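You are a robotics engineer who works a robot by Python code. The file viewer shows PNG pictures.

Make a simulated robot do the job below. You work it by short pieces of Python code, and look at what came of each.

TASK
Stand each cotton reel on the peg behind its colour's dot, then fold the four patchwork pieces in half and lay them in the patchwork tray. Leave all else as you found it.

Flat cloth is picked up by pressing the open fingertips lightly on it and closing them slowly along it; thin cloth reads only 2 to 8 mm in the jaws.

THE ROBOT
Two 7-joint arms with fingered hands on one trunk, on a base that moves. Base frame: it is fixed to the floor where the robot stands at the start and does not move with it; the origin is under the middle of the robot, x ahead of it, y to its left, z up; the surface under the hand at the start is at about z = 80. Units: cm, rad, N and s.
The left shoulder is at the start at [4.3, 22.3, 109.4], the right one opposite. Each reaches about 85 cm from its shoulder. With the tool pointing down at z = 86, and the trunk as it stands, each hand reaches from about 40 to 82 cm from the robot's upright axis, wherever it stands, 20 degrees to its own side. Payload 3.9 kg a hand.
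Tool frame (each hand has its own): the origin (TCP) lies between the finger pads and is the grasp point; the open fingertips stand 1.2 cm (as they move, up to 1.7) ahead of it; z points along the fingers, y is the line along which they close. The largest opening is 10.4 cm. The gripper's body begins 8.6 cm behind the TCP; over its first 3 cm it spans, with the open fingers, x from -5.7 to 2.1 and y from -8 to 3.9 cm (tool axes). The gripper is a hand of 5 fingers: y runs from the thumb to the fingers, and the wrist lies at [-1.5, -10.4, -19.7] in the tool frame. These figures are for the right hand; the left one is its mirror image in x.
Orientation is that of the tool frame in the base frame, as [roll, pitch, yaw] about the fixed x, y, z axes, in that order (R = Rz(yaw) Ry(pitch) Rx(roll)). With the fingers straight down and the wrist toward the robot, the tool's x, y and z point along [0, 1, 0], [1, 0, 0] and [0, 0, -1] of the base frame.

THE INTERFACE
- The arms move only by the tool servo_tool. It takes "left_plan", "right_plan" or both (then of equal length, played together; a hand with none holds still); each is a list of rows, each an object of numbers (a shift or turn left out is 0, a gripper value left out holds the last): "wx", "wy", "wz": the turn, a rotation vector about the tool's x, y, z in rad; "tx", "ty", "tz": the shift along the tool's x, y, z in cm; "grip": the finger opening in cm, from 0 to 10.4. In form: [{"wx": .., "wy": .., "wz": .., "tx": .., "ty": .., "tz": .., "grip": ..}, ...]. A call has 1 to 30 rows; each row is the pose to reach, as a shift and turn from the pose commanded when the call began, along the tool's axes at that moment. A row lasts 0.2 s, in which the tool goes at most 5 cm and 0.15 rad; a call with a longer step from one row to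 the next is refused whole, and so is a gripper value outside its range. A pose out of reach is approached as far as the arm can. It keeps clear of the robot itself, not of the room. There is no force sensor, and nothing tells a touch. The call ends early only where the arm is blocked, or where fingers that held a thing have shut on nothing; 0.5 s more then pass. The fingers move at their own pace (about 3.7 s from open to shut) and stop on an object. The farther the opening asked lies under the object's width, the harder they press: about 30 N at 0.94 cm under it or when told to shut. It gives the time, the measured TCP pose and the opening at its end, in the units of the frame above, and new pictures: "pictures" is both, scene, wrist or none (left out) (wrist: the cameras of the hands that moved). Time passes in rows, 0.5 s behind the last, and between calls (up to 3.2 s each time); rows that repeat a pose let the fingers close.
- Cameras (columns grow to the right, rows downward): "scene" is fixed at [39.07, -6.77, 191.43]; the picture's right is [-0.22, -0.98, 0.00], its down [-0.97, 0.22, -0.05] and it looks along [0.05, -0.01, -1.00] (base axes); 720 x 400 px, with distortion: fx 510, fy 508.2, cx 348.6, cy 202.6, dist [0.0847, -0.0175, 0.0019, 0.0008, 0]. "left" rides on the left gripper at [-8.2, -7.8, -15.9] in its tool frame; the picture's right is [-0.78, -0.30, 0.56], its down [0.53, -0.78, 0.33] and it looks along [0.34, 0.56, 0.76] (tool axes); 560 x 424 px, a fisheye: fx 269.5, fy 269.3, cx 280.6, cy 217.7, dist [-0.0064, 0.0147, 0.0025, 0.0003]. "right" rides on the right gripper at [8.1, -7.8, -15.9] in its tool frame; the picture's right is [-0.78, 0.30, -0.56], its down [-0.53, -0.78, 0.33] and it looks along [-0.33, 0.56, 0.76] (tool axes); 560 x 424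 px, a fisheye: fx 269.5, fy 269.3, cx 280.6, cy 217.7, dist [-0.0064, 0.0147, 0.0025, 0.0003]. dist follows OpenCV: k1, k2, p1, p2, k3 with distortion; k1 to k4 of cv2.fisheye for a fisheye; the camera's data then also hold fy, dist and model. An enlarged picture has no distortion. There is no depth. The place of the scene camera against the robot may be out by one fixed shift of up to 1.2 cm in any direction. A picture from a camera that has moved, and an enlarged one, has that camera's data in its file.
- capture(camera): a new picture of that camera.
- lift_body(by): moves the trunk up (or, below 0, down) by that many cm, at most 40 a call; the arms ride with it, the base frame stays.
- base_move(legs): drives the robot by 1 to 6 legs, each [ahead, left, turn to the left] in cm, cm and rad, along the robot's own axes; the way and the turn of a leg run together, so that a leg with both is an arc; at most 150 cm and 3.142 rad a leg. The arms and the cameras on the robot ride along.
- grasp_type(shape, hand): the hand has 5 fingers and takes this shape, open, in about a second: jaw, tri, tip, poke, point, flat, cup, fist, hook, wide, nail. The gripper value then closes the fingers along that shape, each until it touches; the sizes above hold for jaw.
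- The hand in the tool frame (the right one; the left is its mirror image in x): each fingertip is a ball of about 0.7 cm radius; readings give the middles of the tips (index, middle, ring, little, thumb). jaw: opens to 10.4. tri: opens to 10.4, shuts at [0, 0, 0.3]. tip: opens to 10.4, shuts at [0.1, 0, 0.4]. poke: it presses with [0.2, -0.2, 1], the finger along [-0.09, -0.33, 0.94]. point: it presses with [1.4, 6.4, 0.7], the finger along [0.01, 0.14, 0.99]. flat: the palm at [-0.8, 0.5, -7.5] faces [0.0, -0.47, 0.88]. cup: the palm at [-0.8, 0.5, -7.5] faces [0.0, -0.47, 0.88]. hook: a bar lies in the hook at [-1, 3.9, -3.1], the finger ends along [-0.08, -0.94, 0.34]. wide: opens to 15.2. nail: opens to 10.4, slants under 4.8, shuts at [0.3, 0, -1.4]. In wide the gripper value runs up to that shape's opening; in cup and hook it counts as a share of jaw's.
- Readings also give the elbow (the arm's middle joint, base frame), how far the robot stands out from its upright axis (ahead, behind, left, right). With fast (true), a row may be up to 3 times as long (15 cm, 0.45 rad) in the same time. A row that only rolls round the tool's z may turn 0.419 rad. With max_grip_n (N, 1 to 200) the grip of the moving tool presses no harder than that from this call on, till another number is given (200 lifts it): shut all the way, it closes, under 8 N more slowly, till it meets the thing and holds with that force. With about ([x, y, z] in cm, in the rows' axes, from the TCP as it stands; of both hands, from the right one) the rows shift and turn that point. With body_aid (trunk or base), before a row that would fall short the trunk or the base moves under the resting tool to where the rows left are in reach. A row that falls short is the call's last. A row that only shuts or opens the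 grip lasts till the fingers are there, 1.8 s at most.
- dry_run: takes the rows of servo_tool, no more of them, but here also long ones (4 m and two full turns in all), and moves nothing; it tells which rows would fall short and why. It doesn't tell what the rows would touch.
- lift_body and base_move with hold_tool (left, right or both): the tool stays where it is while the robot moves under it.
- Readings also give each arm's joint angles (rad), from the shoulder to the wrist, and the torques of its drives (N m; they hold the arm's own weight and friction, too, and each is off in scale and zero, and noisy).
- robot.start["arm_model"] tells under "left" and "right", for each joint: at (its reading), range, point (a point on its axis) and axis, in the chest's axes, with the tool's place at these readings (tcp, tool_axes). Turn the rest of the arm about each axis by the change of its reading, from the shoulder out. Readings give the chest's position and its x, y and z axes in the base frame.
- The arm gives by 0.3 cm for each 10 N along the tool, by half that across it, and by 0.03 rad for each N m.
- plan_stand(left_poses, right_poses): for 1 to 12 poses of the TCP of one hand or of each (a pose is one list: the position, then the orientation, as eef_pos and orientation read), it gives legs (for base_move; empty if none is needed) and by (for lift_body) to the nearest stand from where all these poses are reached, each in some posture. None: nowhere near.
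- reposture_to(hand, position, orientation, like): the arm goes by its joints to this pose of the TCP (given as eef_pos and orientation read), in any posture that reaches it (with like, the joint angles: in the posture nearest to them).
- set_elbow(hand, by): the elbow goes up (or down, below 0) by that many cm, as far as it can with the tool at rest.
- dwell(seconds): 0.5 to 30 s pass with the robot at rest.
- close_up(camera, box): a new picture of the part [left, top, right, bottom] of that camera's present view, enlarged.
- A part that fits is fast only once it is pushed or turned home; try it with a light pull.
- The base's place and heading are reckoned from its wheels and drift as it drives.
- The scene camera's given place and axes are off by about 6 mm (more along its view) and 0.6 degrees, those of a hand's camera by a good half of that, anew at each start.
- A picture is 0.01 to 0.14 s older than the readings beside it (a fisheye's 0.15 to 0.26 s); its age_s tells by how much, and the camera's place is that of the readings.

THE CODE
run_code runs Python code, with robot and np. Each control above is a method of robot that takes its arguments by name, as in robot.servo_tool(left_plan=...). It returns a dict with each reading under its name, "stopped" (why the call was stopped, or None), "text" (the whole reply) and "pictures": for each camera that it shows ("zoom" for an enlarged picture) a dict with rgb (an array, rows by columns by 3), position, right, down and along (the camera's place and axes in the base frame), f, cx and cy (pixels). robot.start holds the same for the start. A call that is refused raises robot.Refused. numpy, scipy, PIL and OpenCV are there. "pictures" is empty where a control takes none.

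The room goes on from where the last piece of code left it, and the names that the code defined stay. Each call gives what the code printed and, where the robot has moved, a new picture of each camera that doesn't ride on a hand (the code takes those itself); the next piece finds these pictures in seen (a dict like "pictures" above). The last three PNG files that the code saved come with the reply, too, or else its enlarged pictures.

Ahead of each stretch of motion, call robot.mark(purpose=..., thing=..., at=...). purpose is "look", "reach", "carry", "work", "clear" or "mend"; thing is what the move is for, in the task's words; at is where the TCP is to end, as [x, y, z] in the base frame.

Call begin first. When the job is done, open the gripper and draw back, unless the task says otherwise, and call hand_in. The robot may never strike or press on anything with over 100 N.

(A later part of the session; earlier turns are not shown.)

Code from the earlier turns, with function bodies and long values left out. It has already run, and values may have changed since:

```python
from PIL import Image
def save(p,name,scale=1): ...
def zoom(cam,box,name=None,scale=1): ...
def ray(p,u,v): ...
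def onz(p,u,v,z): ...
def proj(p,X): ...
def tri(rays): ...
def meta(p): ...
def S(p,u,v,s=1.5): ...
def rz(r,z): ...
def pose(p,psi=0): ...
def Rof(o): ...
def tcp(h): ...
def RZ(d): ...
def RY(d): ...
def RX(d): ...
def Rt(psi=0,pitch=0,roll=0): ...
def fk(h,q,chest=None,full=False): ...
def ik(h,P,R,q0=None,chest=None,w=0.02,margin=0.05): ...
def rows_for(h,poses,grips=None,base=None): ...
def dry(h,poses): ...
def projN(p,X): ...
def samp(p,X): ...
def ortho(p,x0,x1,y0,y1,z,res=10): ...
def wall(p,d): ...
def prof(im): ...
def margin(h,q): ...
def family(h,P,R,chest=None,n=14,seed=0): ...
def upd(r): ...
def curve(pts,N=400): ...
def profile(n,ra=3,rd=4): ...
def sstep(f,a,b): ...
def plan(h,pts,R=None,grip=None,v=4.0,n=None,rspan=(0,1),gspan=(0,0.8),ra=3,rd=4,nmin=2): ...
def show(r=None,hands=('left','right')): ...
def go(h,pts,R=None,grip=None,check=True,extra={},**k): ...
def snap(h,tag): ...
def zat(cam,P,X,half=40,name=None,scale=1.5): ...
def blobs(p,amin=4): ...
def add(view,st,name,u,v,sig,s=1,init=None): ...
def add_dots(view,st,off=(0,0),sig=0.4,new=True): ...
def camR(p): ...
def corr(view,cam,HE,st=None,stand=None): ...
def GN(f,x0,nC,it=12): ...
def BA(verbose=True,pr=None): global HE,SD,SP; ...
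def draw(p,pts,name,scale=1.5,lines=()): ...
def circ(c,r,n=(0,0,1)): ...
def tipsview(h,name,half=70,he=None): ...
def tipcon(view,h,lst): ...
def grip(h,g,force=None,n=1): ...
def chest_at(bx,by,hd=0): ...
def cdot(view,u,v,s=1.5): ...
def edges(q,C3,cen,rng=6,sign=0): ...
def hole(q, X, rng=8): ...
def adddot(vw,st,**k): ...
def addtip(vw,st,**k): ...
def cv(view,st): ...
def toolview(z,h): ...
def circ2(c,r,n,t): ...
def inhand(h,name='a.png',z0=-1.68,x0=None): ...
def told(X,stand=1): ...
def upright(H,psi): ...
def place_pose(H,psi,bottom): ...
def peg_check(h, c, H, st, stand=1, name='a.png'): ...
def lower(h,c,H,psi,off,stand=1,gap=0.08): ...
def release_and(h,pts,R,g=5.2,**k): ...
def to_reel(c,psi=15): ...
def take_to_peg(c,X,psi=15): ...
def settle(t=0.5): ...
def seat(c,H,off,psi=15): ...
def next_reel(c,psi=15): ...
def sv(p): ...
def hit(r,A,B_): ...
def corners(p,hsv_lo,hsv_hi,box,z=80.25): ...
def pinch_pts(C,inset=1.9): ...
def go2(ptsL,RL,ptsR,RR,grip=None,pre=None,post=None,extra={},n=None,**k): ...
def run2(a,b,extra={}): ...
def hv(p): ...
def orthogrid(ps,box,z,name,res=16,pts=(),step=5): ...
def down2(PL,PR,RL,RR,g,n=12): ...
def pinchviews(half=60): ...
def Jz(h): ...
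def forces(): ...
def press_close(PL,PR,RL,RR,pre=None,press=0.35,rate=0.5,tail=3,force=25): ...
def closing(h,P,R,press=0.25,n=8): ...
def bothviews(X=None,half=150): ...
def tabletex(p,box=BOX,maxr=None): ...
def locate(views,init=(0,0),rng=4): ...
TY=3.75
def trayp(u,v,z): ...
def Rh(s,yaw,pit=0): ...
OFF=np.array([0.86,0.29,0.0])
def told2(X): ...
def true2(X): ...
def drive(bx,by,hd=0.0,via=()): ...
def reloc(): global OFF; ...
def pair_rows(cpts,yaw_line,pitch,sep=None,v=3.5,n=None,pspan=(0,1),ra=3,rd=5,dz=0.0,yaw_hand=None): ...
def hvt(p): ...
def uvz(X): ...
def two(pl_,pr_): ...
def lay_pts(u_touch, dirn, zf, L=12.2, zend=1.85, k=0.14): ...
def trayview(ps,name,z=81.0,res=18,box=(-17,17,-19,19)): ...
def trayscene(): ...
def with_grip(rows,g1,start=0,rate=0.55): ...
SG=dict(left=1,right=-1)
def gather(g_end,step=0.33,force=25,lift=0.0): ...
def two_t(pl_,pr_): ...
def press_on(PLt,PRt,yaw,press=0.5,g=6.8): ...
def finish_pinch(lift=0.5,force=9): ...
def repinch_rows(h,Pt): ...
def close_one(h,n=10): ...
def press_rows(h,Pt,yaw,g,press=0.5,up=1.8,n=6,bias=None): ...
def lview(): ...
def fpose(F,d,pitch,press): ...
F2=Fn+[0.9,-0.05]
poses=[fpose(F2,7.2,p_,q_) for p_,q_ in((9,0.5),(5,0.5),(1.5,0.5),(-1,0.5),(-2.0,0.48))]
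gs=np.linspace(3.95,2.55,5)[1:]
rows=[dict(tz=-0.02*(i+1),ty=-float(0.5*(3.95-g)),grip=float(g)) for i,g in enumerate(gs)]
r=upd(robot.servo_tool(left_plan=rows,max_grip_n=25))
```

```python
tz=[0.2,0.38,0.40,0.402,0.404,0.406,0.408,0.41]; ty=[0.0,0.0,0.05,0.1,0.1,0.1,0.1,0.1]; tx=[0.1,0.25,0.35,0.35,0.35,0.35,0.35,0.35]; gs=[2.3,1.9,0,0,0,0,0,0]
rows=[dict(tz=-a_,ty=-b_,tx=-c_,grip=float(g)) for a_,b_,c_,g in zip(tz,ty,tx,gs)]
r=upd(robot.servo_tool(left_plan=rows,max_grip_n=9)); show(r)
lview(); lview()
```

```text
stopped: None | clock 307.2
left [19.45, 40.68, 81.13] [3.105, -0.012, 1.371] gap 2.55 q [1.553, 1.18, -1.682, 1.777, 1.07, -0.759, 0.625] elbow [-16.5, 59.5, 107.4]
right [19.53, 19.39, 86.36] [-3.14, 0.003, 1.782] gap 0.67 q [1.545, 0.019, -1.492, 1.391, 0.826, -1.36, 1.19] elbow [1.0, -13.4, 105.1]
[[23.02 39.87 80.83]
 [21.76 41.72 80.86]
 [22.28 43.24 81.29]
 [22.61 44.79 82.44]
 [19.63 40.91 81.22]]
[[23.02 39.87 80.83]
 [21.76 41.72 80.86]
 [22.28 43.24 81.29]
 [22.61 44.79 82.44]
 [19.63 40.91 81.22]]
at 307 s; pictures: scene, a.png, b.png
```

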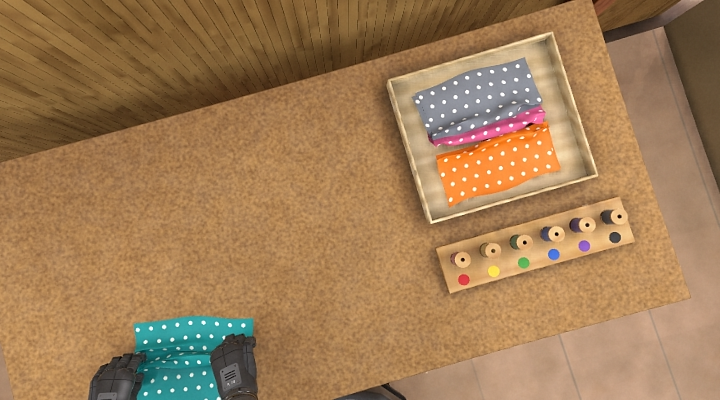

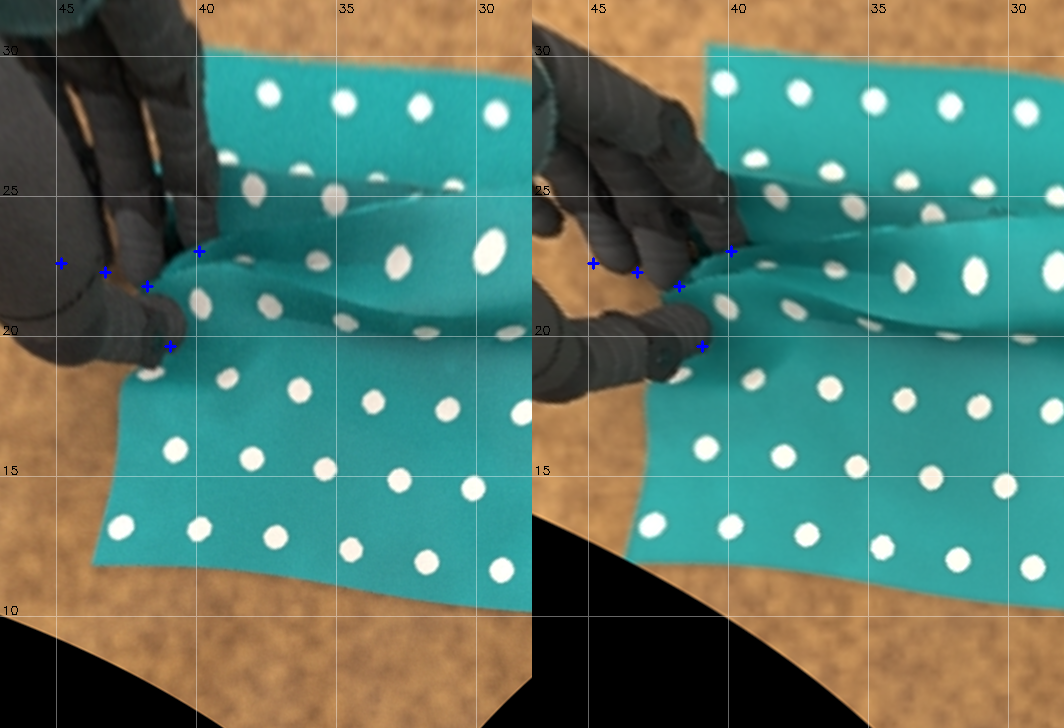

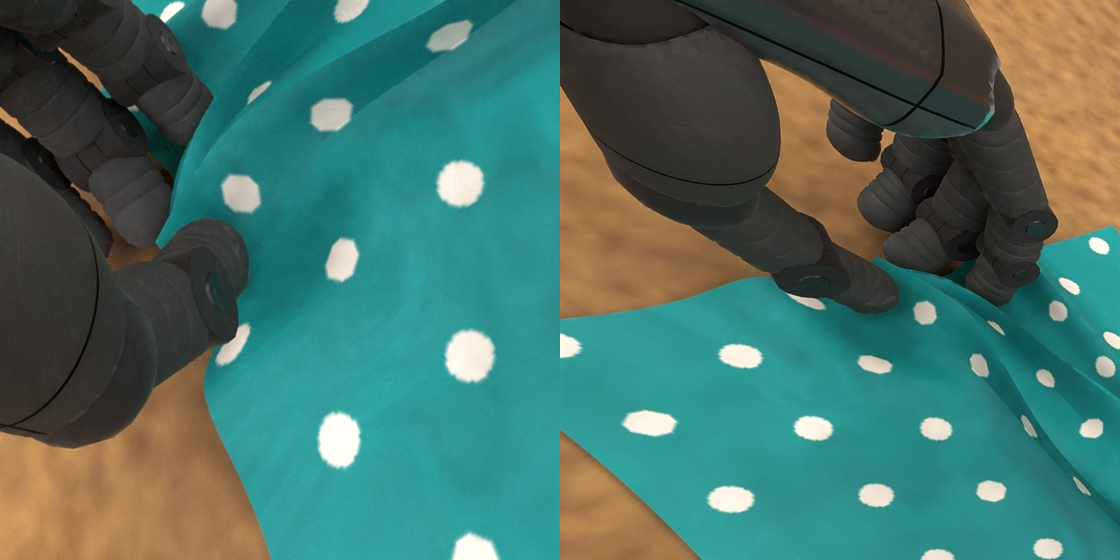

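```python
tz=[0.05,0.1,0.11,0.112,0.114,0.116,0.118,0.12]; wx=[0.03,0.06,0.06,0.06,0.06,0.06,0.06,0.06]; ty=[0.05,0.2,0.35,0.45,0.45,0.45,0.45,0.45]
rows=[dict(tz=-a_,ty=-b_,wx=-c_,grip=0.0) for a_,b_,c_ in zip(tz,ty,wx)]
r=upd(robot.servo_tool(left_plan=rows,max_grip_n=9)); show(r)
lview(); lview()
```

```text
stopped: None | clock 308.9
left [18.87, 40.69, 80.98] [3.054, -0.009, 1.367] gap 2.45 q [1.524, 1.22, -1.677, 1.826, 0.99, -0.707, 0.682] elbow [-17.7, 60.1, 107.2]
right [19.53, 19.39, 86.35] [-3.14, 0.003, 1.782] gap 0.67 q [1.545, 0.019, -1.492, 1.391, 0.826, -1.36, 1.19] elbow [1.0, -13.4, 105.1]
[[22.38 39.73 80.84]
 [21.2  41.72 80.79]
 [21.7  43.24 81.22]
 [21.98 44.8  82.37]
 [19.04 40.93 81.05]]
[[22.38 39.73 80.84]
 [21.2  41.72 80.79]
 [21.7  43.24 81.22]
 [21.98 44.8  82.37]
 [19.04 40.93 81.05]]
at 309 s; pictures: scene, a.png, b.png
```

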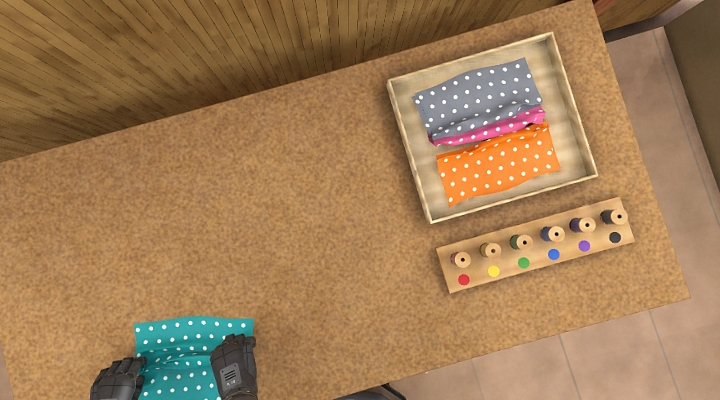

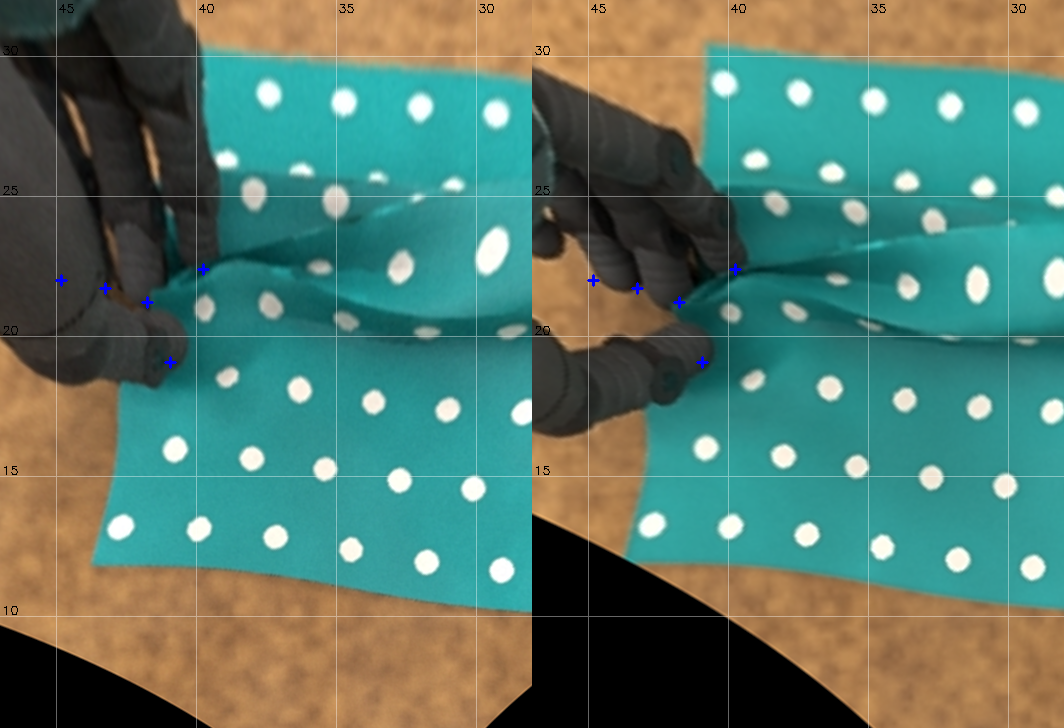

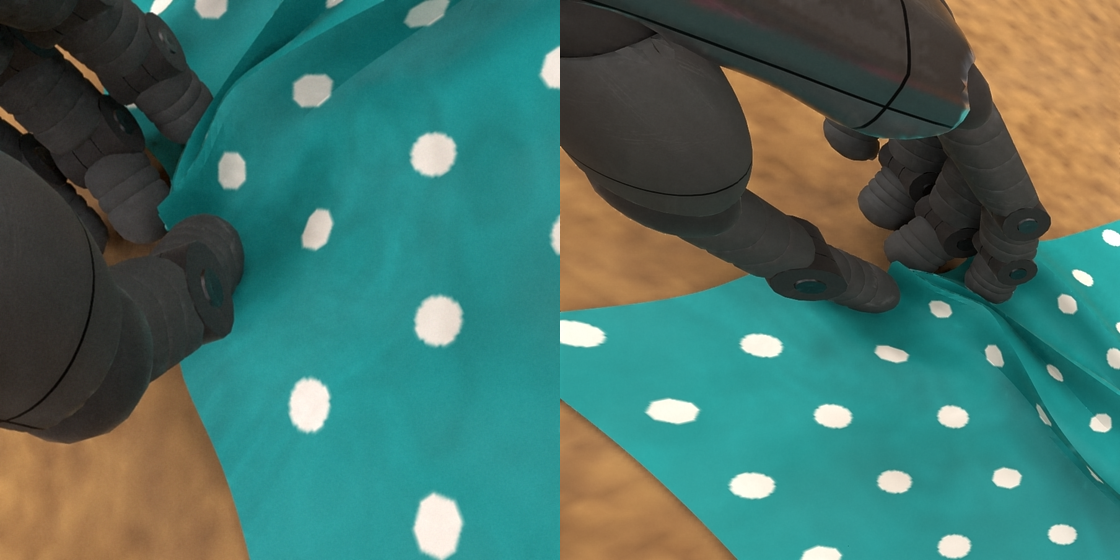

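```python
gs=[2.1,1.7,1.3,1.3]; tz=[0.08,0.14,0.16,0.165]
rows=[dict(tz=-a_,grip=float(g)) for a_,g in zip(tz,gs)]
r=upd(robot.servo_tool(left_plan=rows,max_grip_n=22)); show(r)
lview(); lview()
```

```text
stopped: None | clock 310.3
left [18.83, 40.62, 81.02] [3.058, -0.009, 1.366] gap 1.69 q [1.525, 1.218, -1.677, 1.826, 0.998, -0.71, 0.675] elbow [-17.7, 60.1, 107.2]
right [19.53, 19.39, 86.34] [-3.14, 0.003, 1.782] gap 0.67 q [1.545, 0.019, -1.492, 1.391, 0.826, -1.36, 1.19] elbow [1.0, -13.4, 105.1]
[[21.56 39.73 80.71]
 [20.91 41.7  80.86]
 [21.41 43.21 81.17]
 [21.76 44.76 82.4 ]
 [19.82 40.48 81.35]]
[[21.56 39.73 80.71]
 [20.91 41.7  80.86]
 [21.41 43.21 81.17]
 [21.76 44.76 82.4 ]
 [19.82 40.48 81.35]]
at 310 s; pictures: scene, a.png, b.png
```

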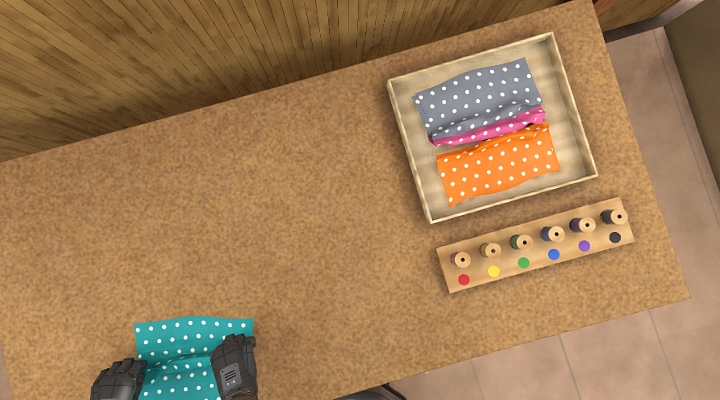

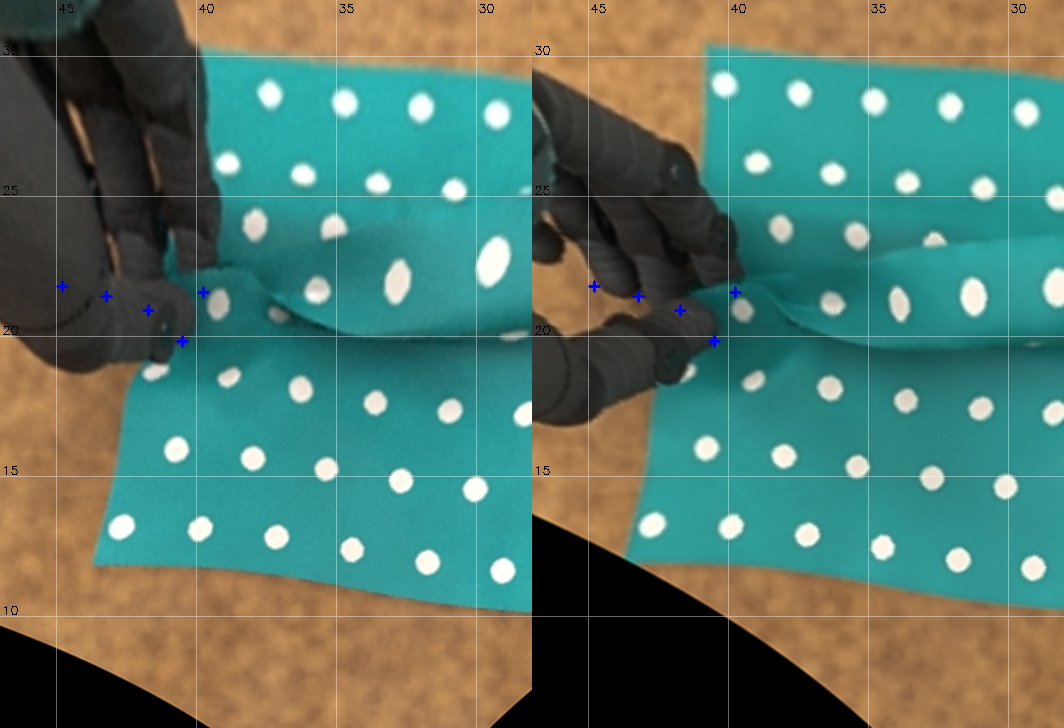

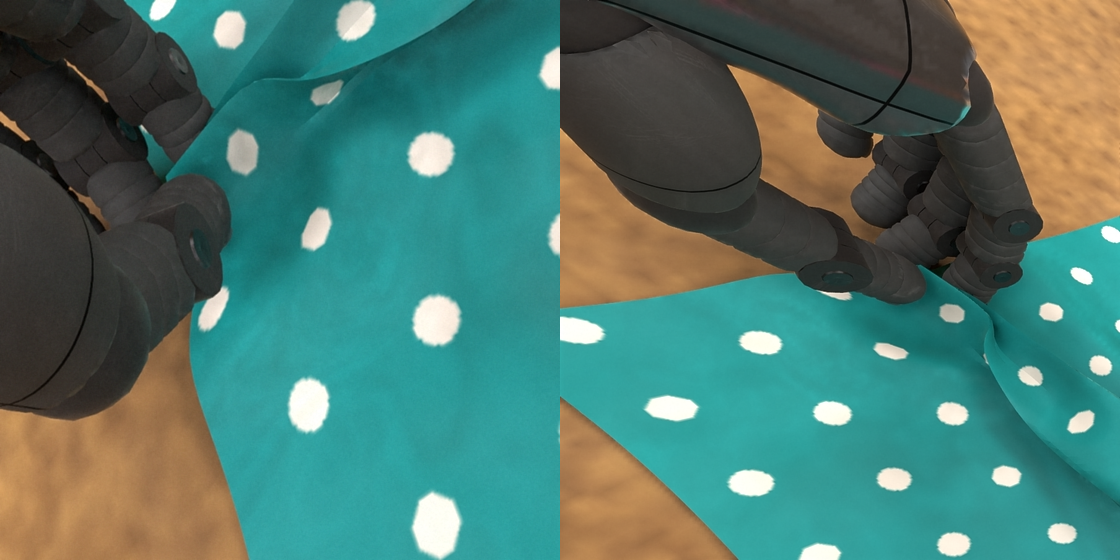

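```python
robot.mark(purpose='work',thing='teal patchwork piece',at=[float(x) for x in tcp('left')[0]+[0,0,3]])
zs=[0.02,0.04,0.1,0.2,0.35,0.5,0.7,1.0,1.5,2.1,2.7,3.0]
rows=[dict(tz=-z,grip=0.0) for z in zs]
r=upd(robot.servo_tool(left_plan=rows,max_grip_n=9)); show(r)
lview(); lview(); bothviews()
```

```text
stopped: None | clock 313.5
left [18.26, 40.82, 83.43] [3.075, -0.01, 1.365] gap 1.25 q [1.6, 1.239, -1.689, 1.857, 1.07, -0.773, 0.637] elbow [-18.2, 60.3, 108.2]
right [19.54, 19.41, 86.33] [-3.14, 0.003, 1.782] gap 0.67 q [1.543, 0.019, -1.494, 1.391, 0.826, -1.358, 1.192] elbow [1.0, -13.5, 105.1]
[[20.39 40.1  83.2 ]
 [20.15 41.83 83.28]
 [20.56 43.45 83.56]
 [20.9  45.02 84.74]
 [18.72 40.85 83.52]]
[[20.39 40.1  83.2 ]
 [20.15 41.83 83.28]
 [20.56 43.45 83.56]
 [20.9  45.02 84.74]
 [18.72 40.85 83.52]]
at 314 s; pictures: scene, a.png, b.png, c.png
```

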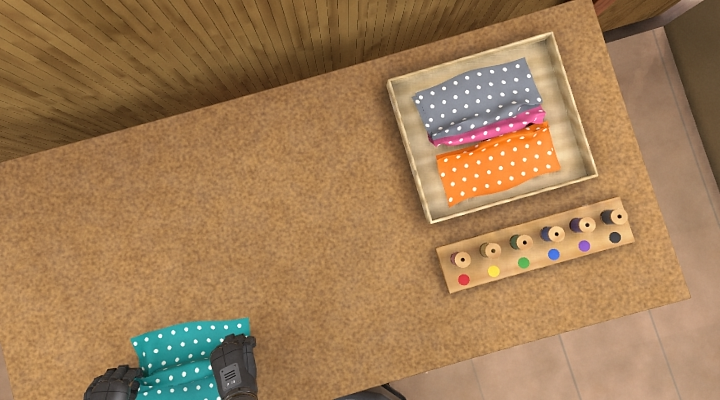

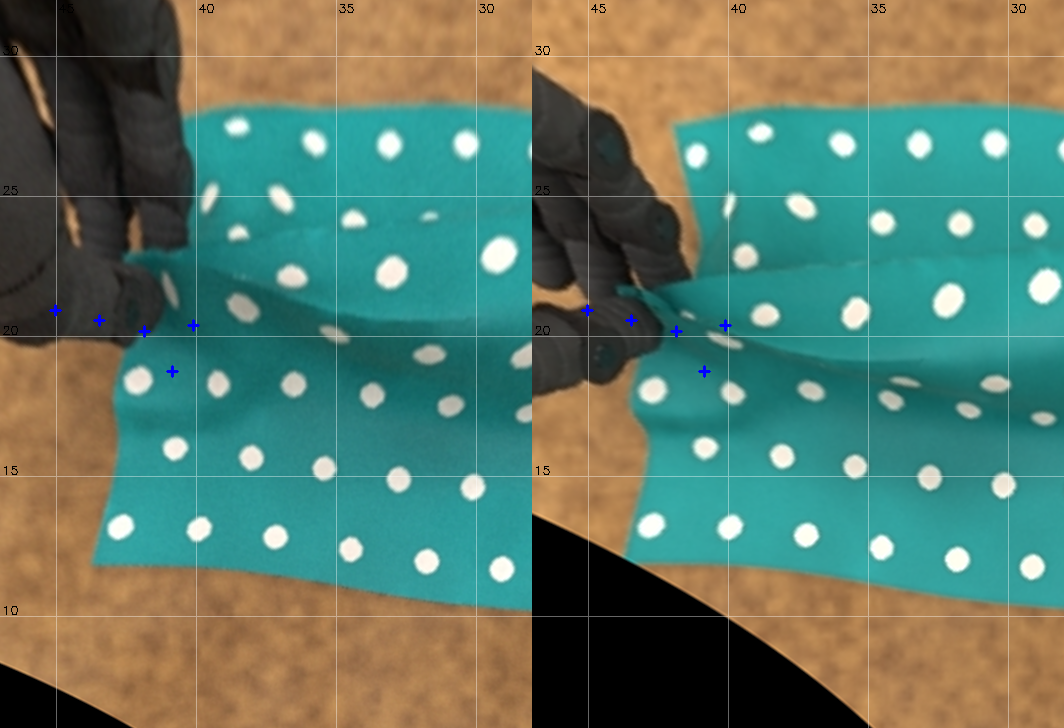

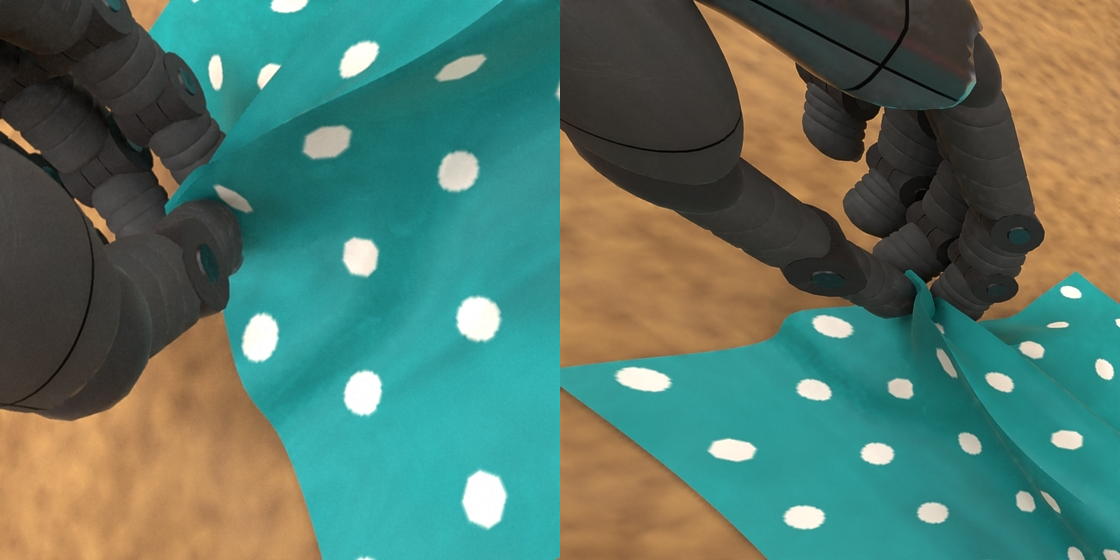

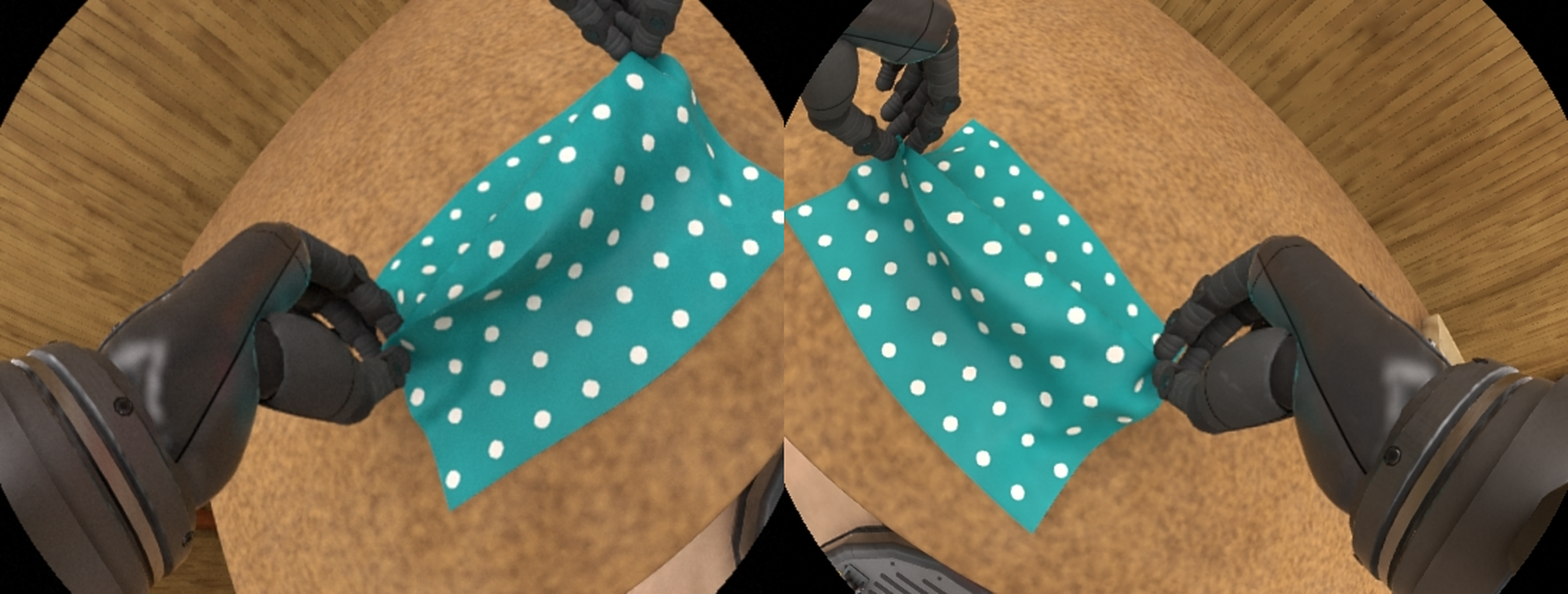

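```python
c0=true2((tcp('left')[0]+tcp('right')[0])/2); print(c0)
robot.mark(purpose='work',thing='teal patchwork piece',at=[float(x) for x in told2([20.0,30.3,98])])
a,b=pair_rows([np.array([c0[0],c0[1],90]),np.array([20.0,c0[1],98])],3.0,0,sep=21.8,v=1.8,ra=4,rd=3)
r=run2(a,b)
for h in SG: snap(h,'x')
bothviews()
pinchviews()
```

```text
[19.47 30.36 84.88]
stopped: None | clock 315.9
left [18.92, 40.92, 97.91] [-3.14, -0.007, 1.447] gap 1.25 q [1.881, 1.176, -1.557, 1.792, 1.358, -1.187, 0.548] elbow [-16.6, 59.5, 112.4]
right [20.03, 19.26, 97.99] [3.142, -0.003, 1.798] gap 0.67 q [1.721, 0.007, -1.351, 1.353, 0.988, -1.482, 1.072] elbow [1.2, -13.1, 111.2]
at 317 s; pictures: scene, c.png, a.png, b.png
```

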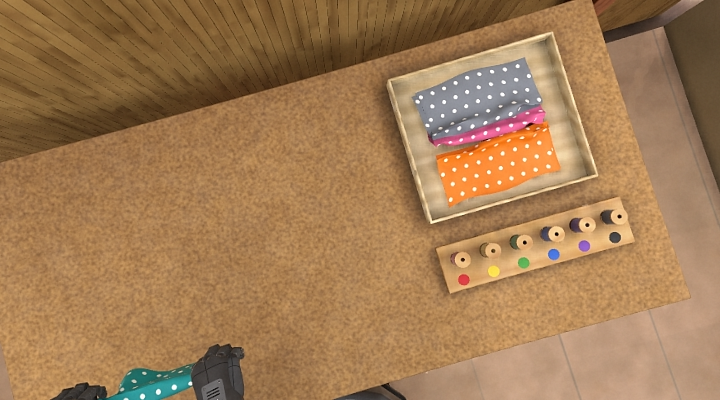

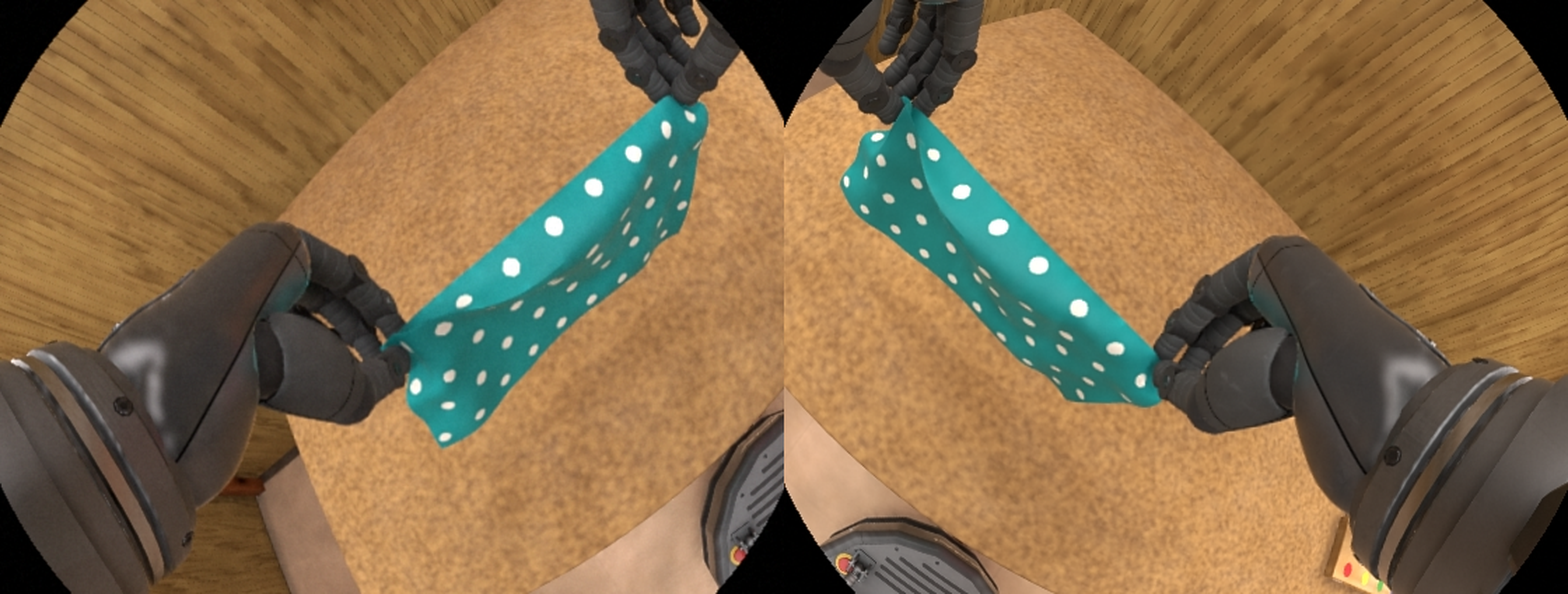

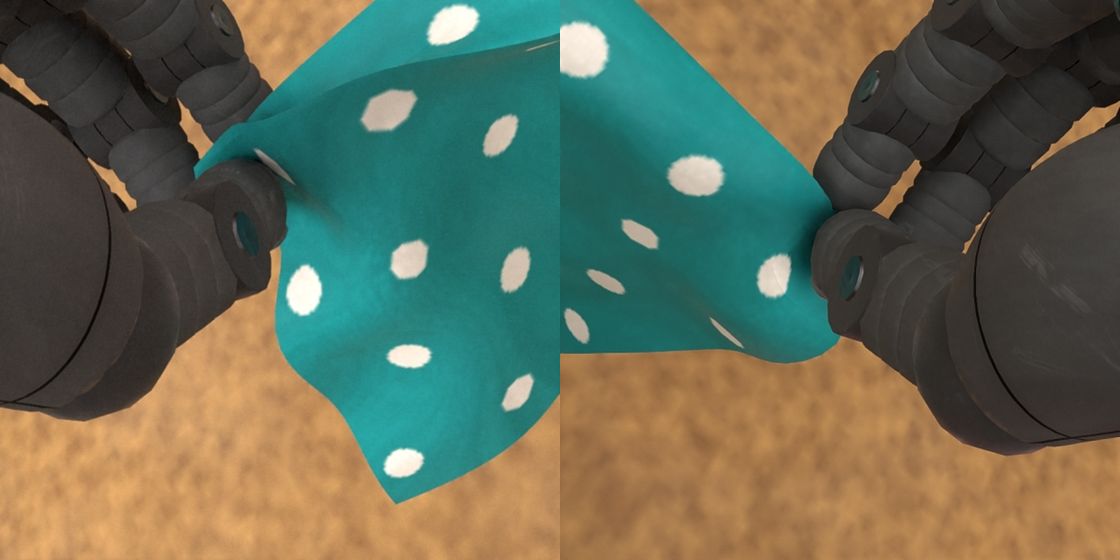

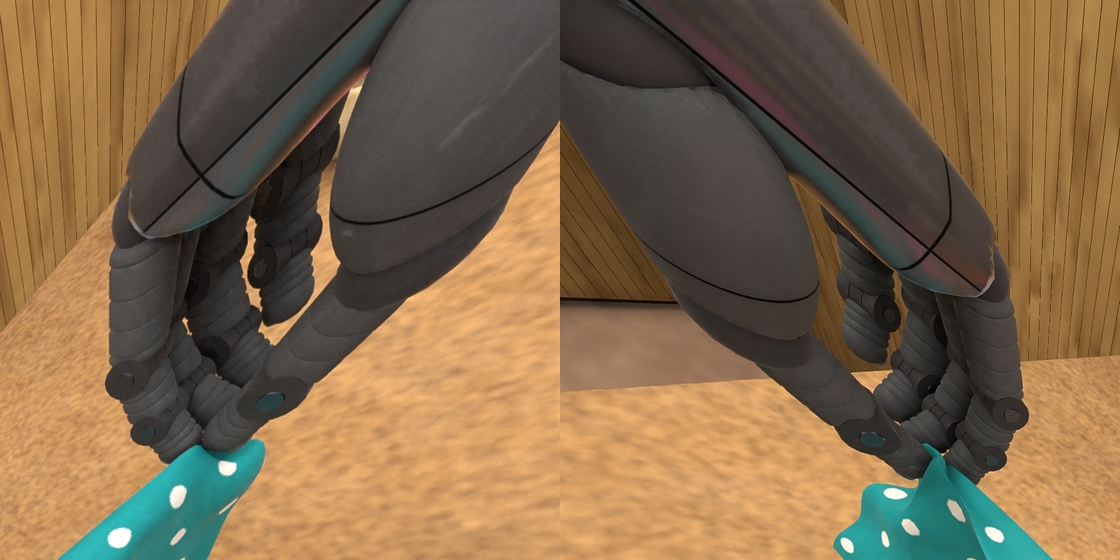

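```python
robot.mark(purpose='carry',thing='teal patchwork piece',at=[float(x) for x in told2(trayp(-4.8,0,84.3))])
drive(-5,-23)
vs=reloc(); print(OFF)
print(true2(tcp('left')[0]),true2(tcp('right')[0]))
Image.fromarray(zoom('scene',[180,60,440,260])['rgb']).save('a.png')
```

```text
legs [[30.01935805114848, -30.997619952035343, 0.0]]
stopped: None | clock 319.9
left [49.38, 8.33, 97.89] [-3.14, -0.007, 1.445] gap 1.25 q [1.881, 1.175, -1.557, 1.792, 1.358, -1.187, 0.548] elbow [13.9, 27.0, 112.4]
right [50.44, -13.33, 97.96] [3.142, -0.003, 1.798] gap 0.67 q [1.721, 0.009, -1.351, 1.354, 0.988, -1.482, 1.073] elbow [31.6, -45.6, 111.2]
[-5.19, -24.69, -0.015] [-4.63, -24.4, 109.9]
stand offset [0.1  0.93 0.06] ncc 0.61 n 32836
[0.1  0.93 0.06]
[49.44  9.28 97.89] [ 50.52 -12.38  97.96]
at 322 s; pictures: scene, c.png, a.png
```

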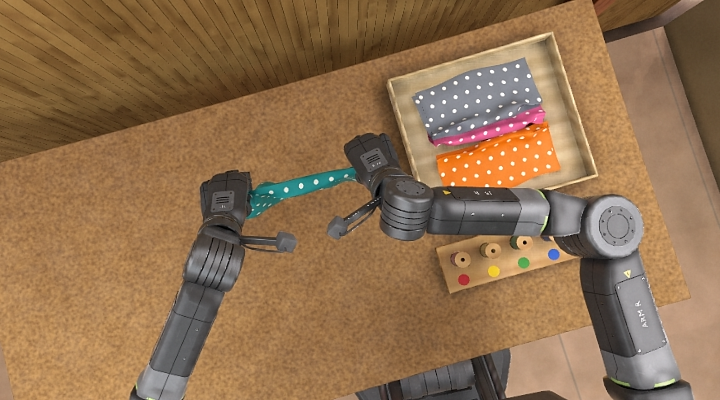

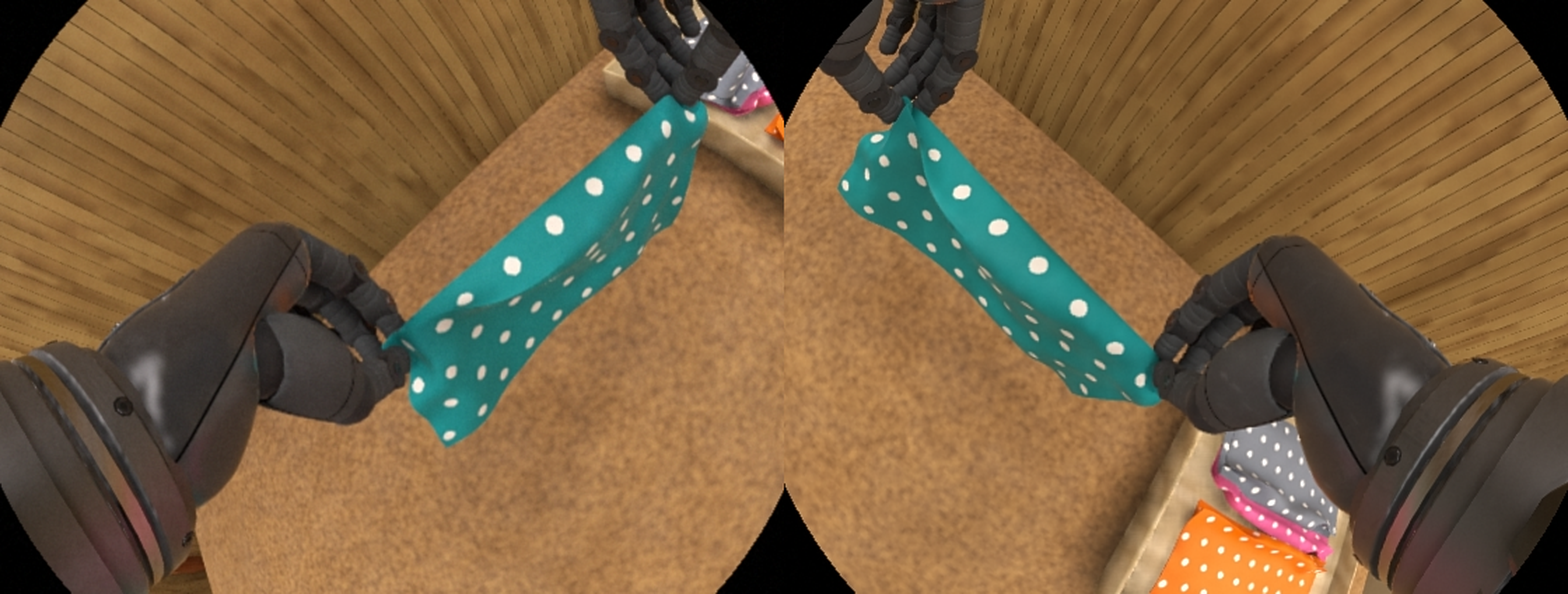

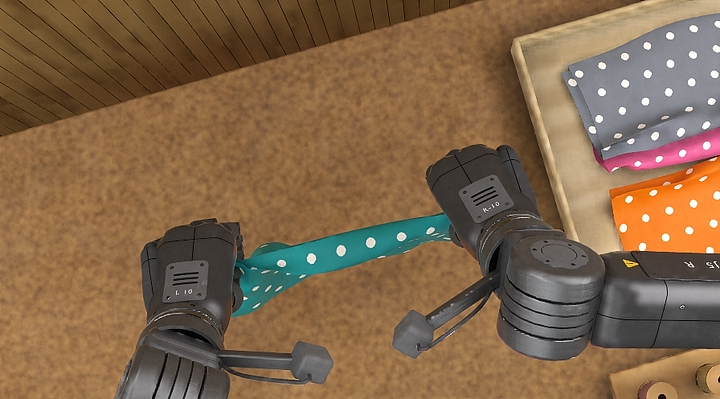

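```python
bothviews()
```

```text
at 322 s; pictures: c.png
```

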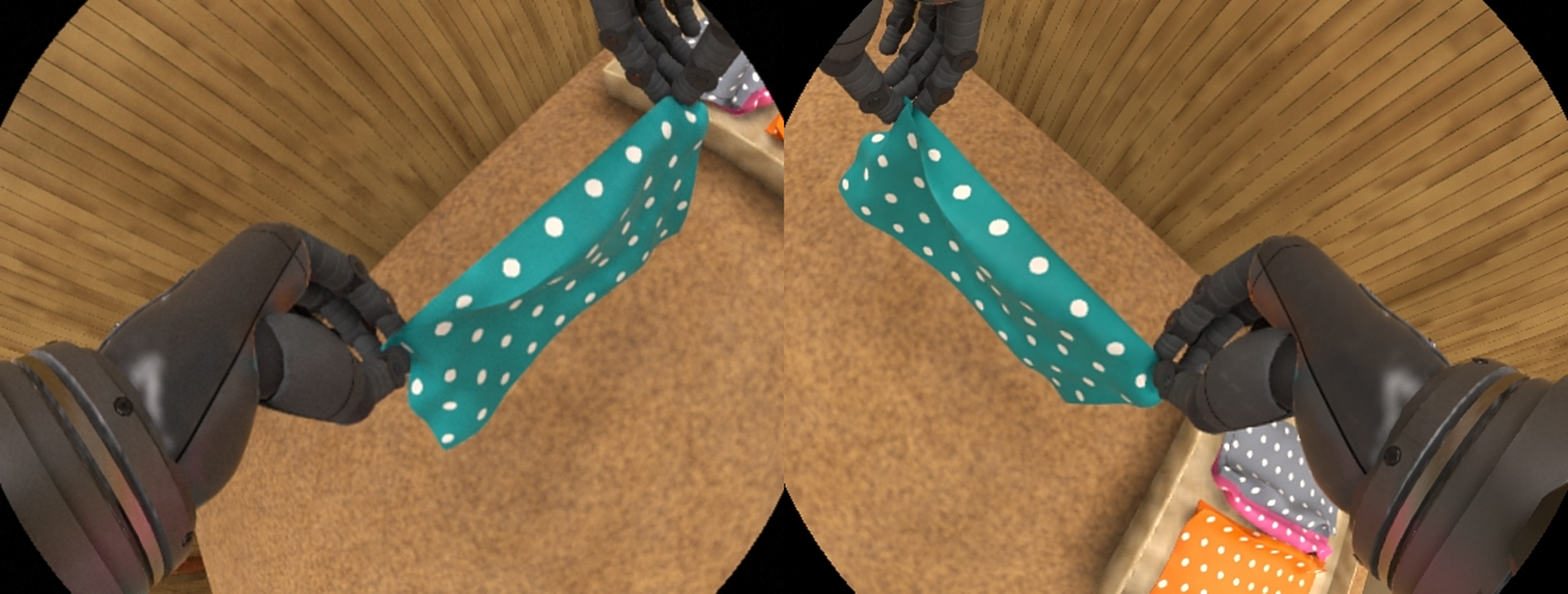

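```python
pairs={'NL':((445,450),(840,186)),'NR':((682,231),(1066,402)),'d1':((448,439),(845,184)),'d2':((483,414),(866,211)),'d3':((506,379),(899,228)),'d4':((533,348),(928,252)),'d5':((561,320),(955,276)),'d6':((590,297),(979,305)),'d7':((622,276),(1003,335)),'d8':((648,254),(1029,364)),
'top1':((464,301),(934,155)),'top2':((511,267),(962,191)),'top3':((554,227),(998,227)),'top4':((594,187),(1038,265)),'top5':((634,154),(1079,308)),'top6':((667,130),(1115,348))}
for k,(a_,b_) in pairs.items():
    X,e=two_t(a_,b_); print(k,np.round(X,1),np.round(e,2))
```

```text
NL [-3.4 14.3 -8.6] [0.11 0.11]
NR [ -0.8  -9.5 -12.2] [0.12 0.12]
d1 [-3.3 13.1 -7.1] [0.05 0.05]
d2 [-3.2 10.3 -7.3] [0.04 0.04]
d3 [-1.9  7.9 -8. ] [0.08 0.08]
d4 [-1.2  5.4 -8.7] [0.03 0.03]
d5 [-0.8  2.8 -8.9] [0.04 0.04]
d6 [-0.7  0.2 -9.5] [0. 0.]
d7 [-1.  -2.6 -9.6] [0.05 0.05]
d8 [ -1.   -5.3 -10.3] [0. 0.]
top1 [-0.5  6.1  0.4] [0. 0.]
top2 [-0.6  3.4  0.3] [0.02 0.02]
top3 [-0.6  0.6  0.3] [0.02 0.02]
top4 [-0.5 -2.2  0.5] [0. 0.]
top5 [-0.5 -5.   0.4] [0.02 0.02]
top6 [-0.6 -7.7 -0. ] [0.04 0.04]
at 322 s; pictures: none, as the robot has not moved
```

```python
z=zoom('scene',[225,150,375,240]); Image.fromarray(z['rgb']).resize((1200,720),Image.LANCZOS).save('a.png')
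p=sv(dict(z))
orthogrid([p],(40,60,-17,17),89.0,'b.png',res=28)
```

```text
at 322 s; pictures: a.png, b.png
```

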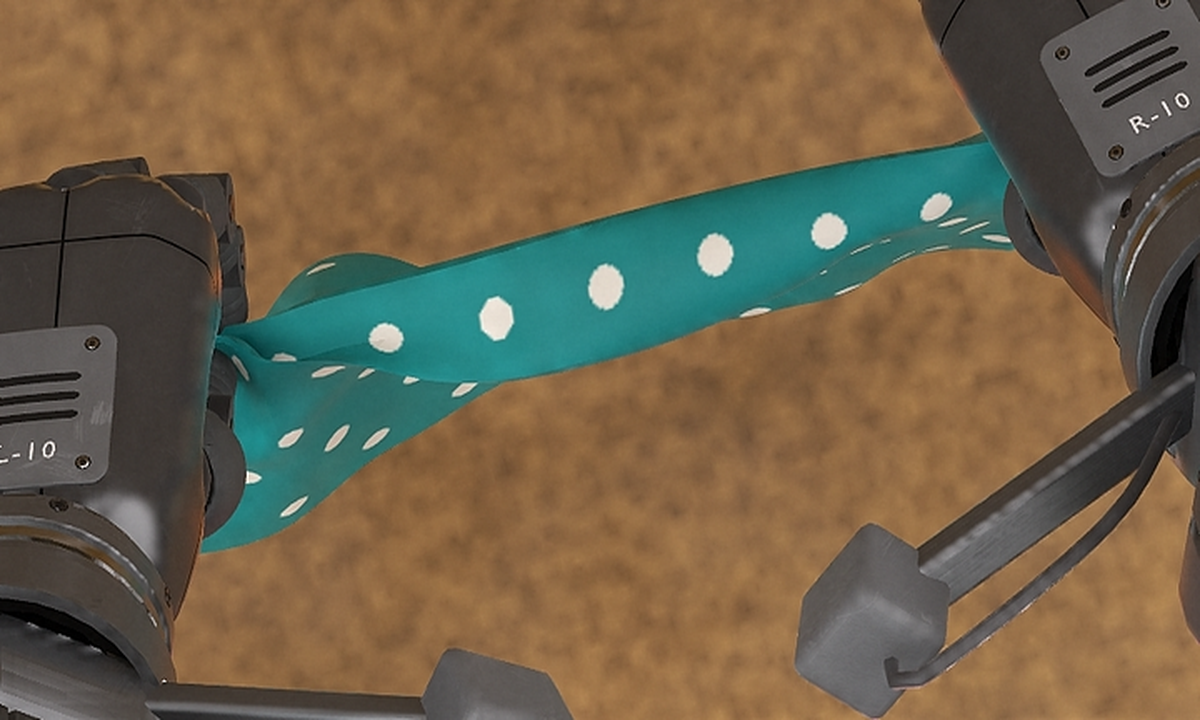

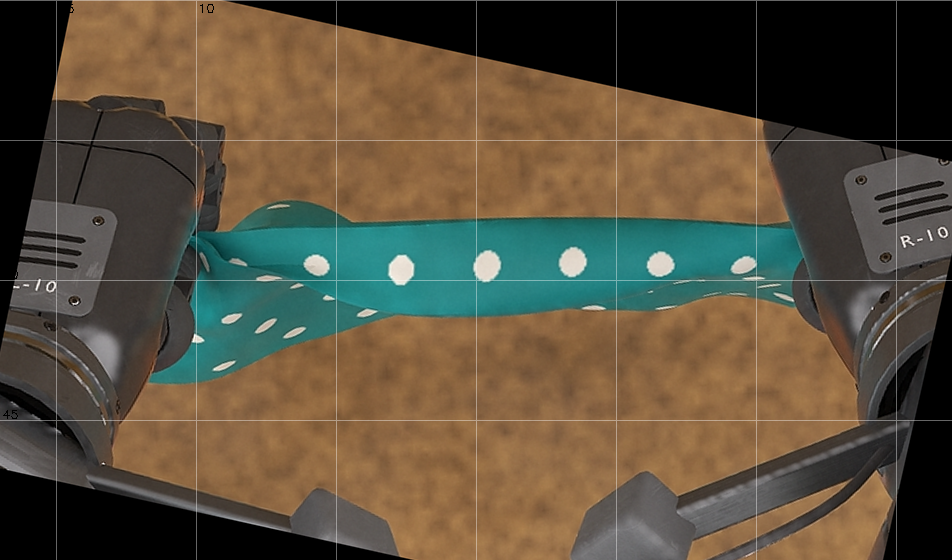

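```python
robot.mark(purpose='carry',thing='teal patchwork piece',at=[float(x) for x in told2(trayp(-4.4,0,84.8))])
pts=[trayp(-8,16,98),trayp(-9.3,2,97.2),trayp(-9.7,-0.3,94.6),trayp(-11.0,-0.3,93.3),trayp(-14.6,-0.3,92.7)]
a,b=pair_rows(pts,TY,7,sep=21.55,pspan=(0.6,1),rd=7,dz=-2.6,v=3.2)
print(len(a))
r=run2(a,b)
for h in SG: snap(h,'x')
print(uvz(true2(tcp('left')[0])), uvz(true2(tcp('right')[0])))
bothviews(); Image.open('c.png').save('b.png')
trayview([trayscene()],'c.png',res=24,box=(-22,12,-19,19))
```

```text
19
stopped: None | clock 327.2
left [39.06, -32.73, 91.39] [-3.021, 0.019, 1.458] gap 1.25 q [1.799, 0.161, -1.599, 1.81, 1.154, -1.508, 1.58] elbow [31.8, 0.5, 113.2]
right [40.4, -54.23, 93.89] [-3.023, -0.023, 1.805] gap 0.67 q [1.48, 1.236, -1.15, 2.053, 1.354, -1.344, 0.565] elbow [10.9, -77.4, 107.8]
[-14.65  10.52  91.39] [-14.69 -11.02  93.89]
at 327 s; pictures: scene, b.png, c.png
```

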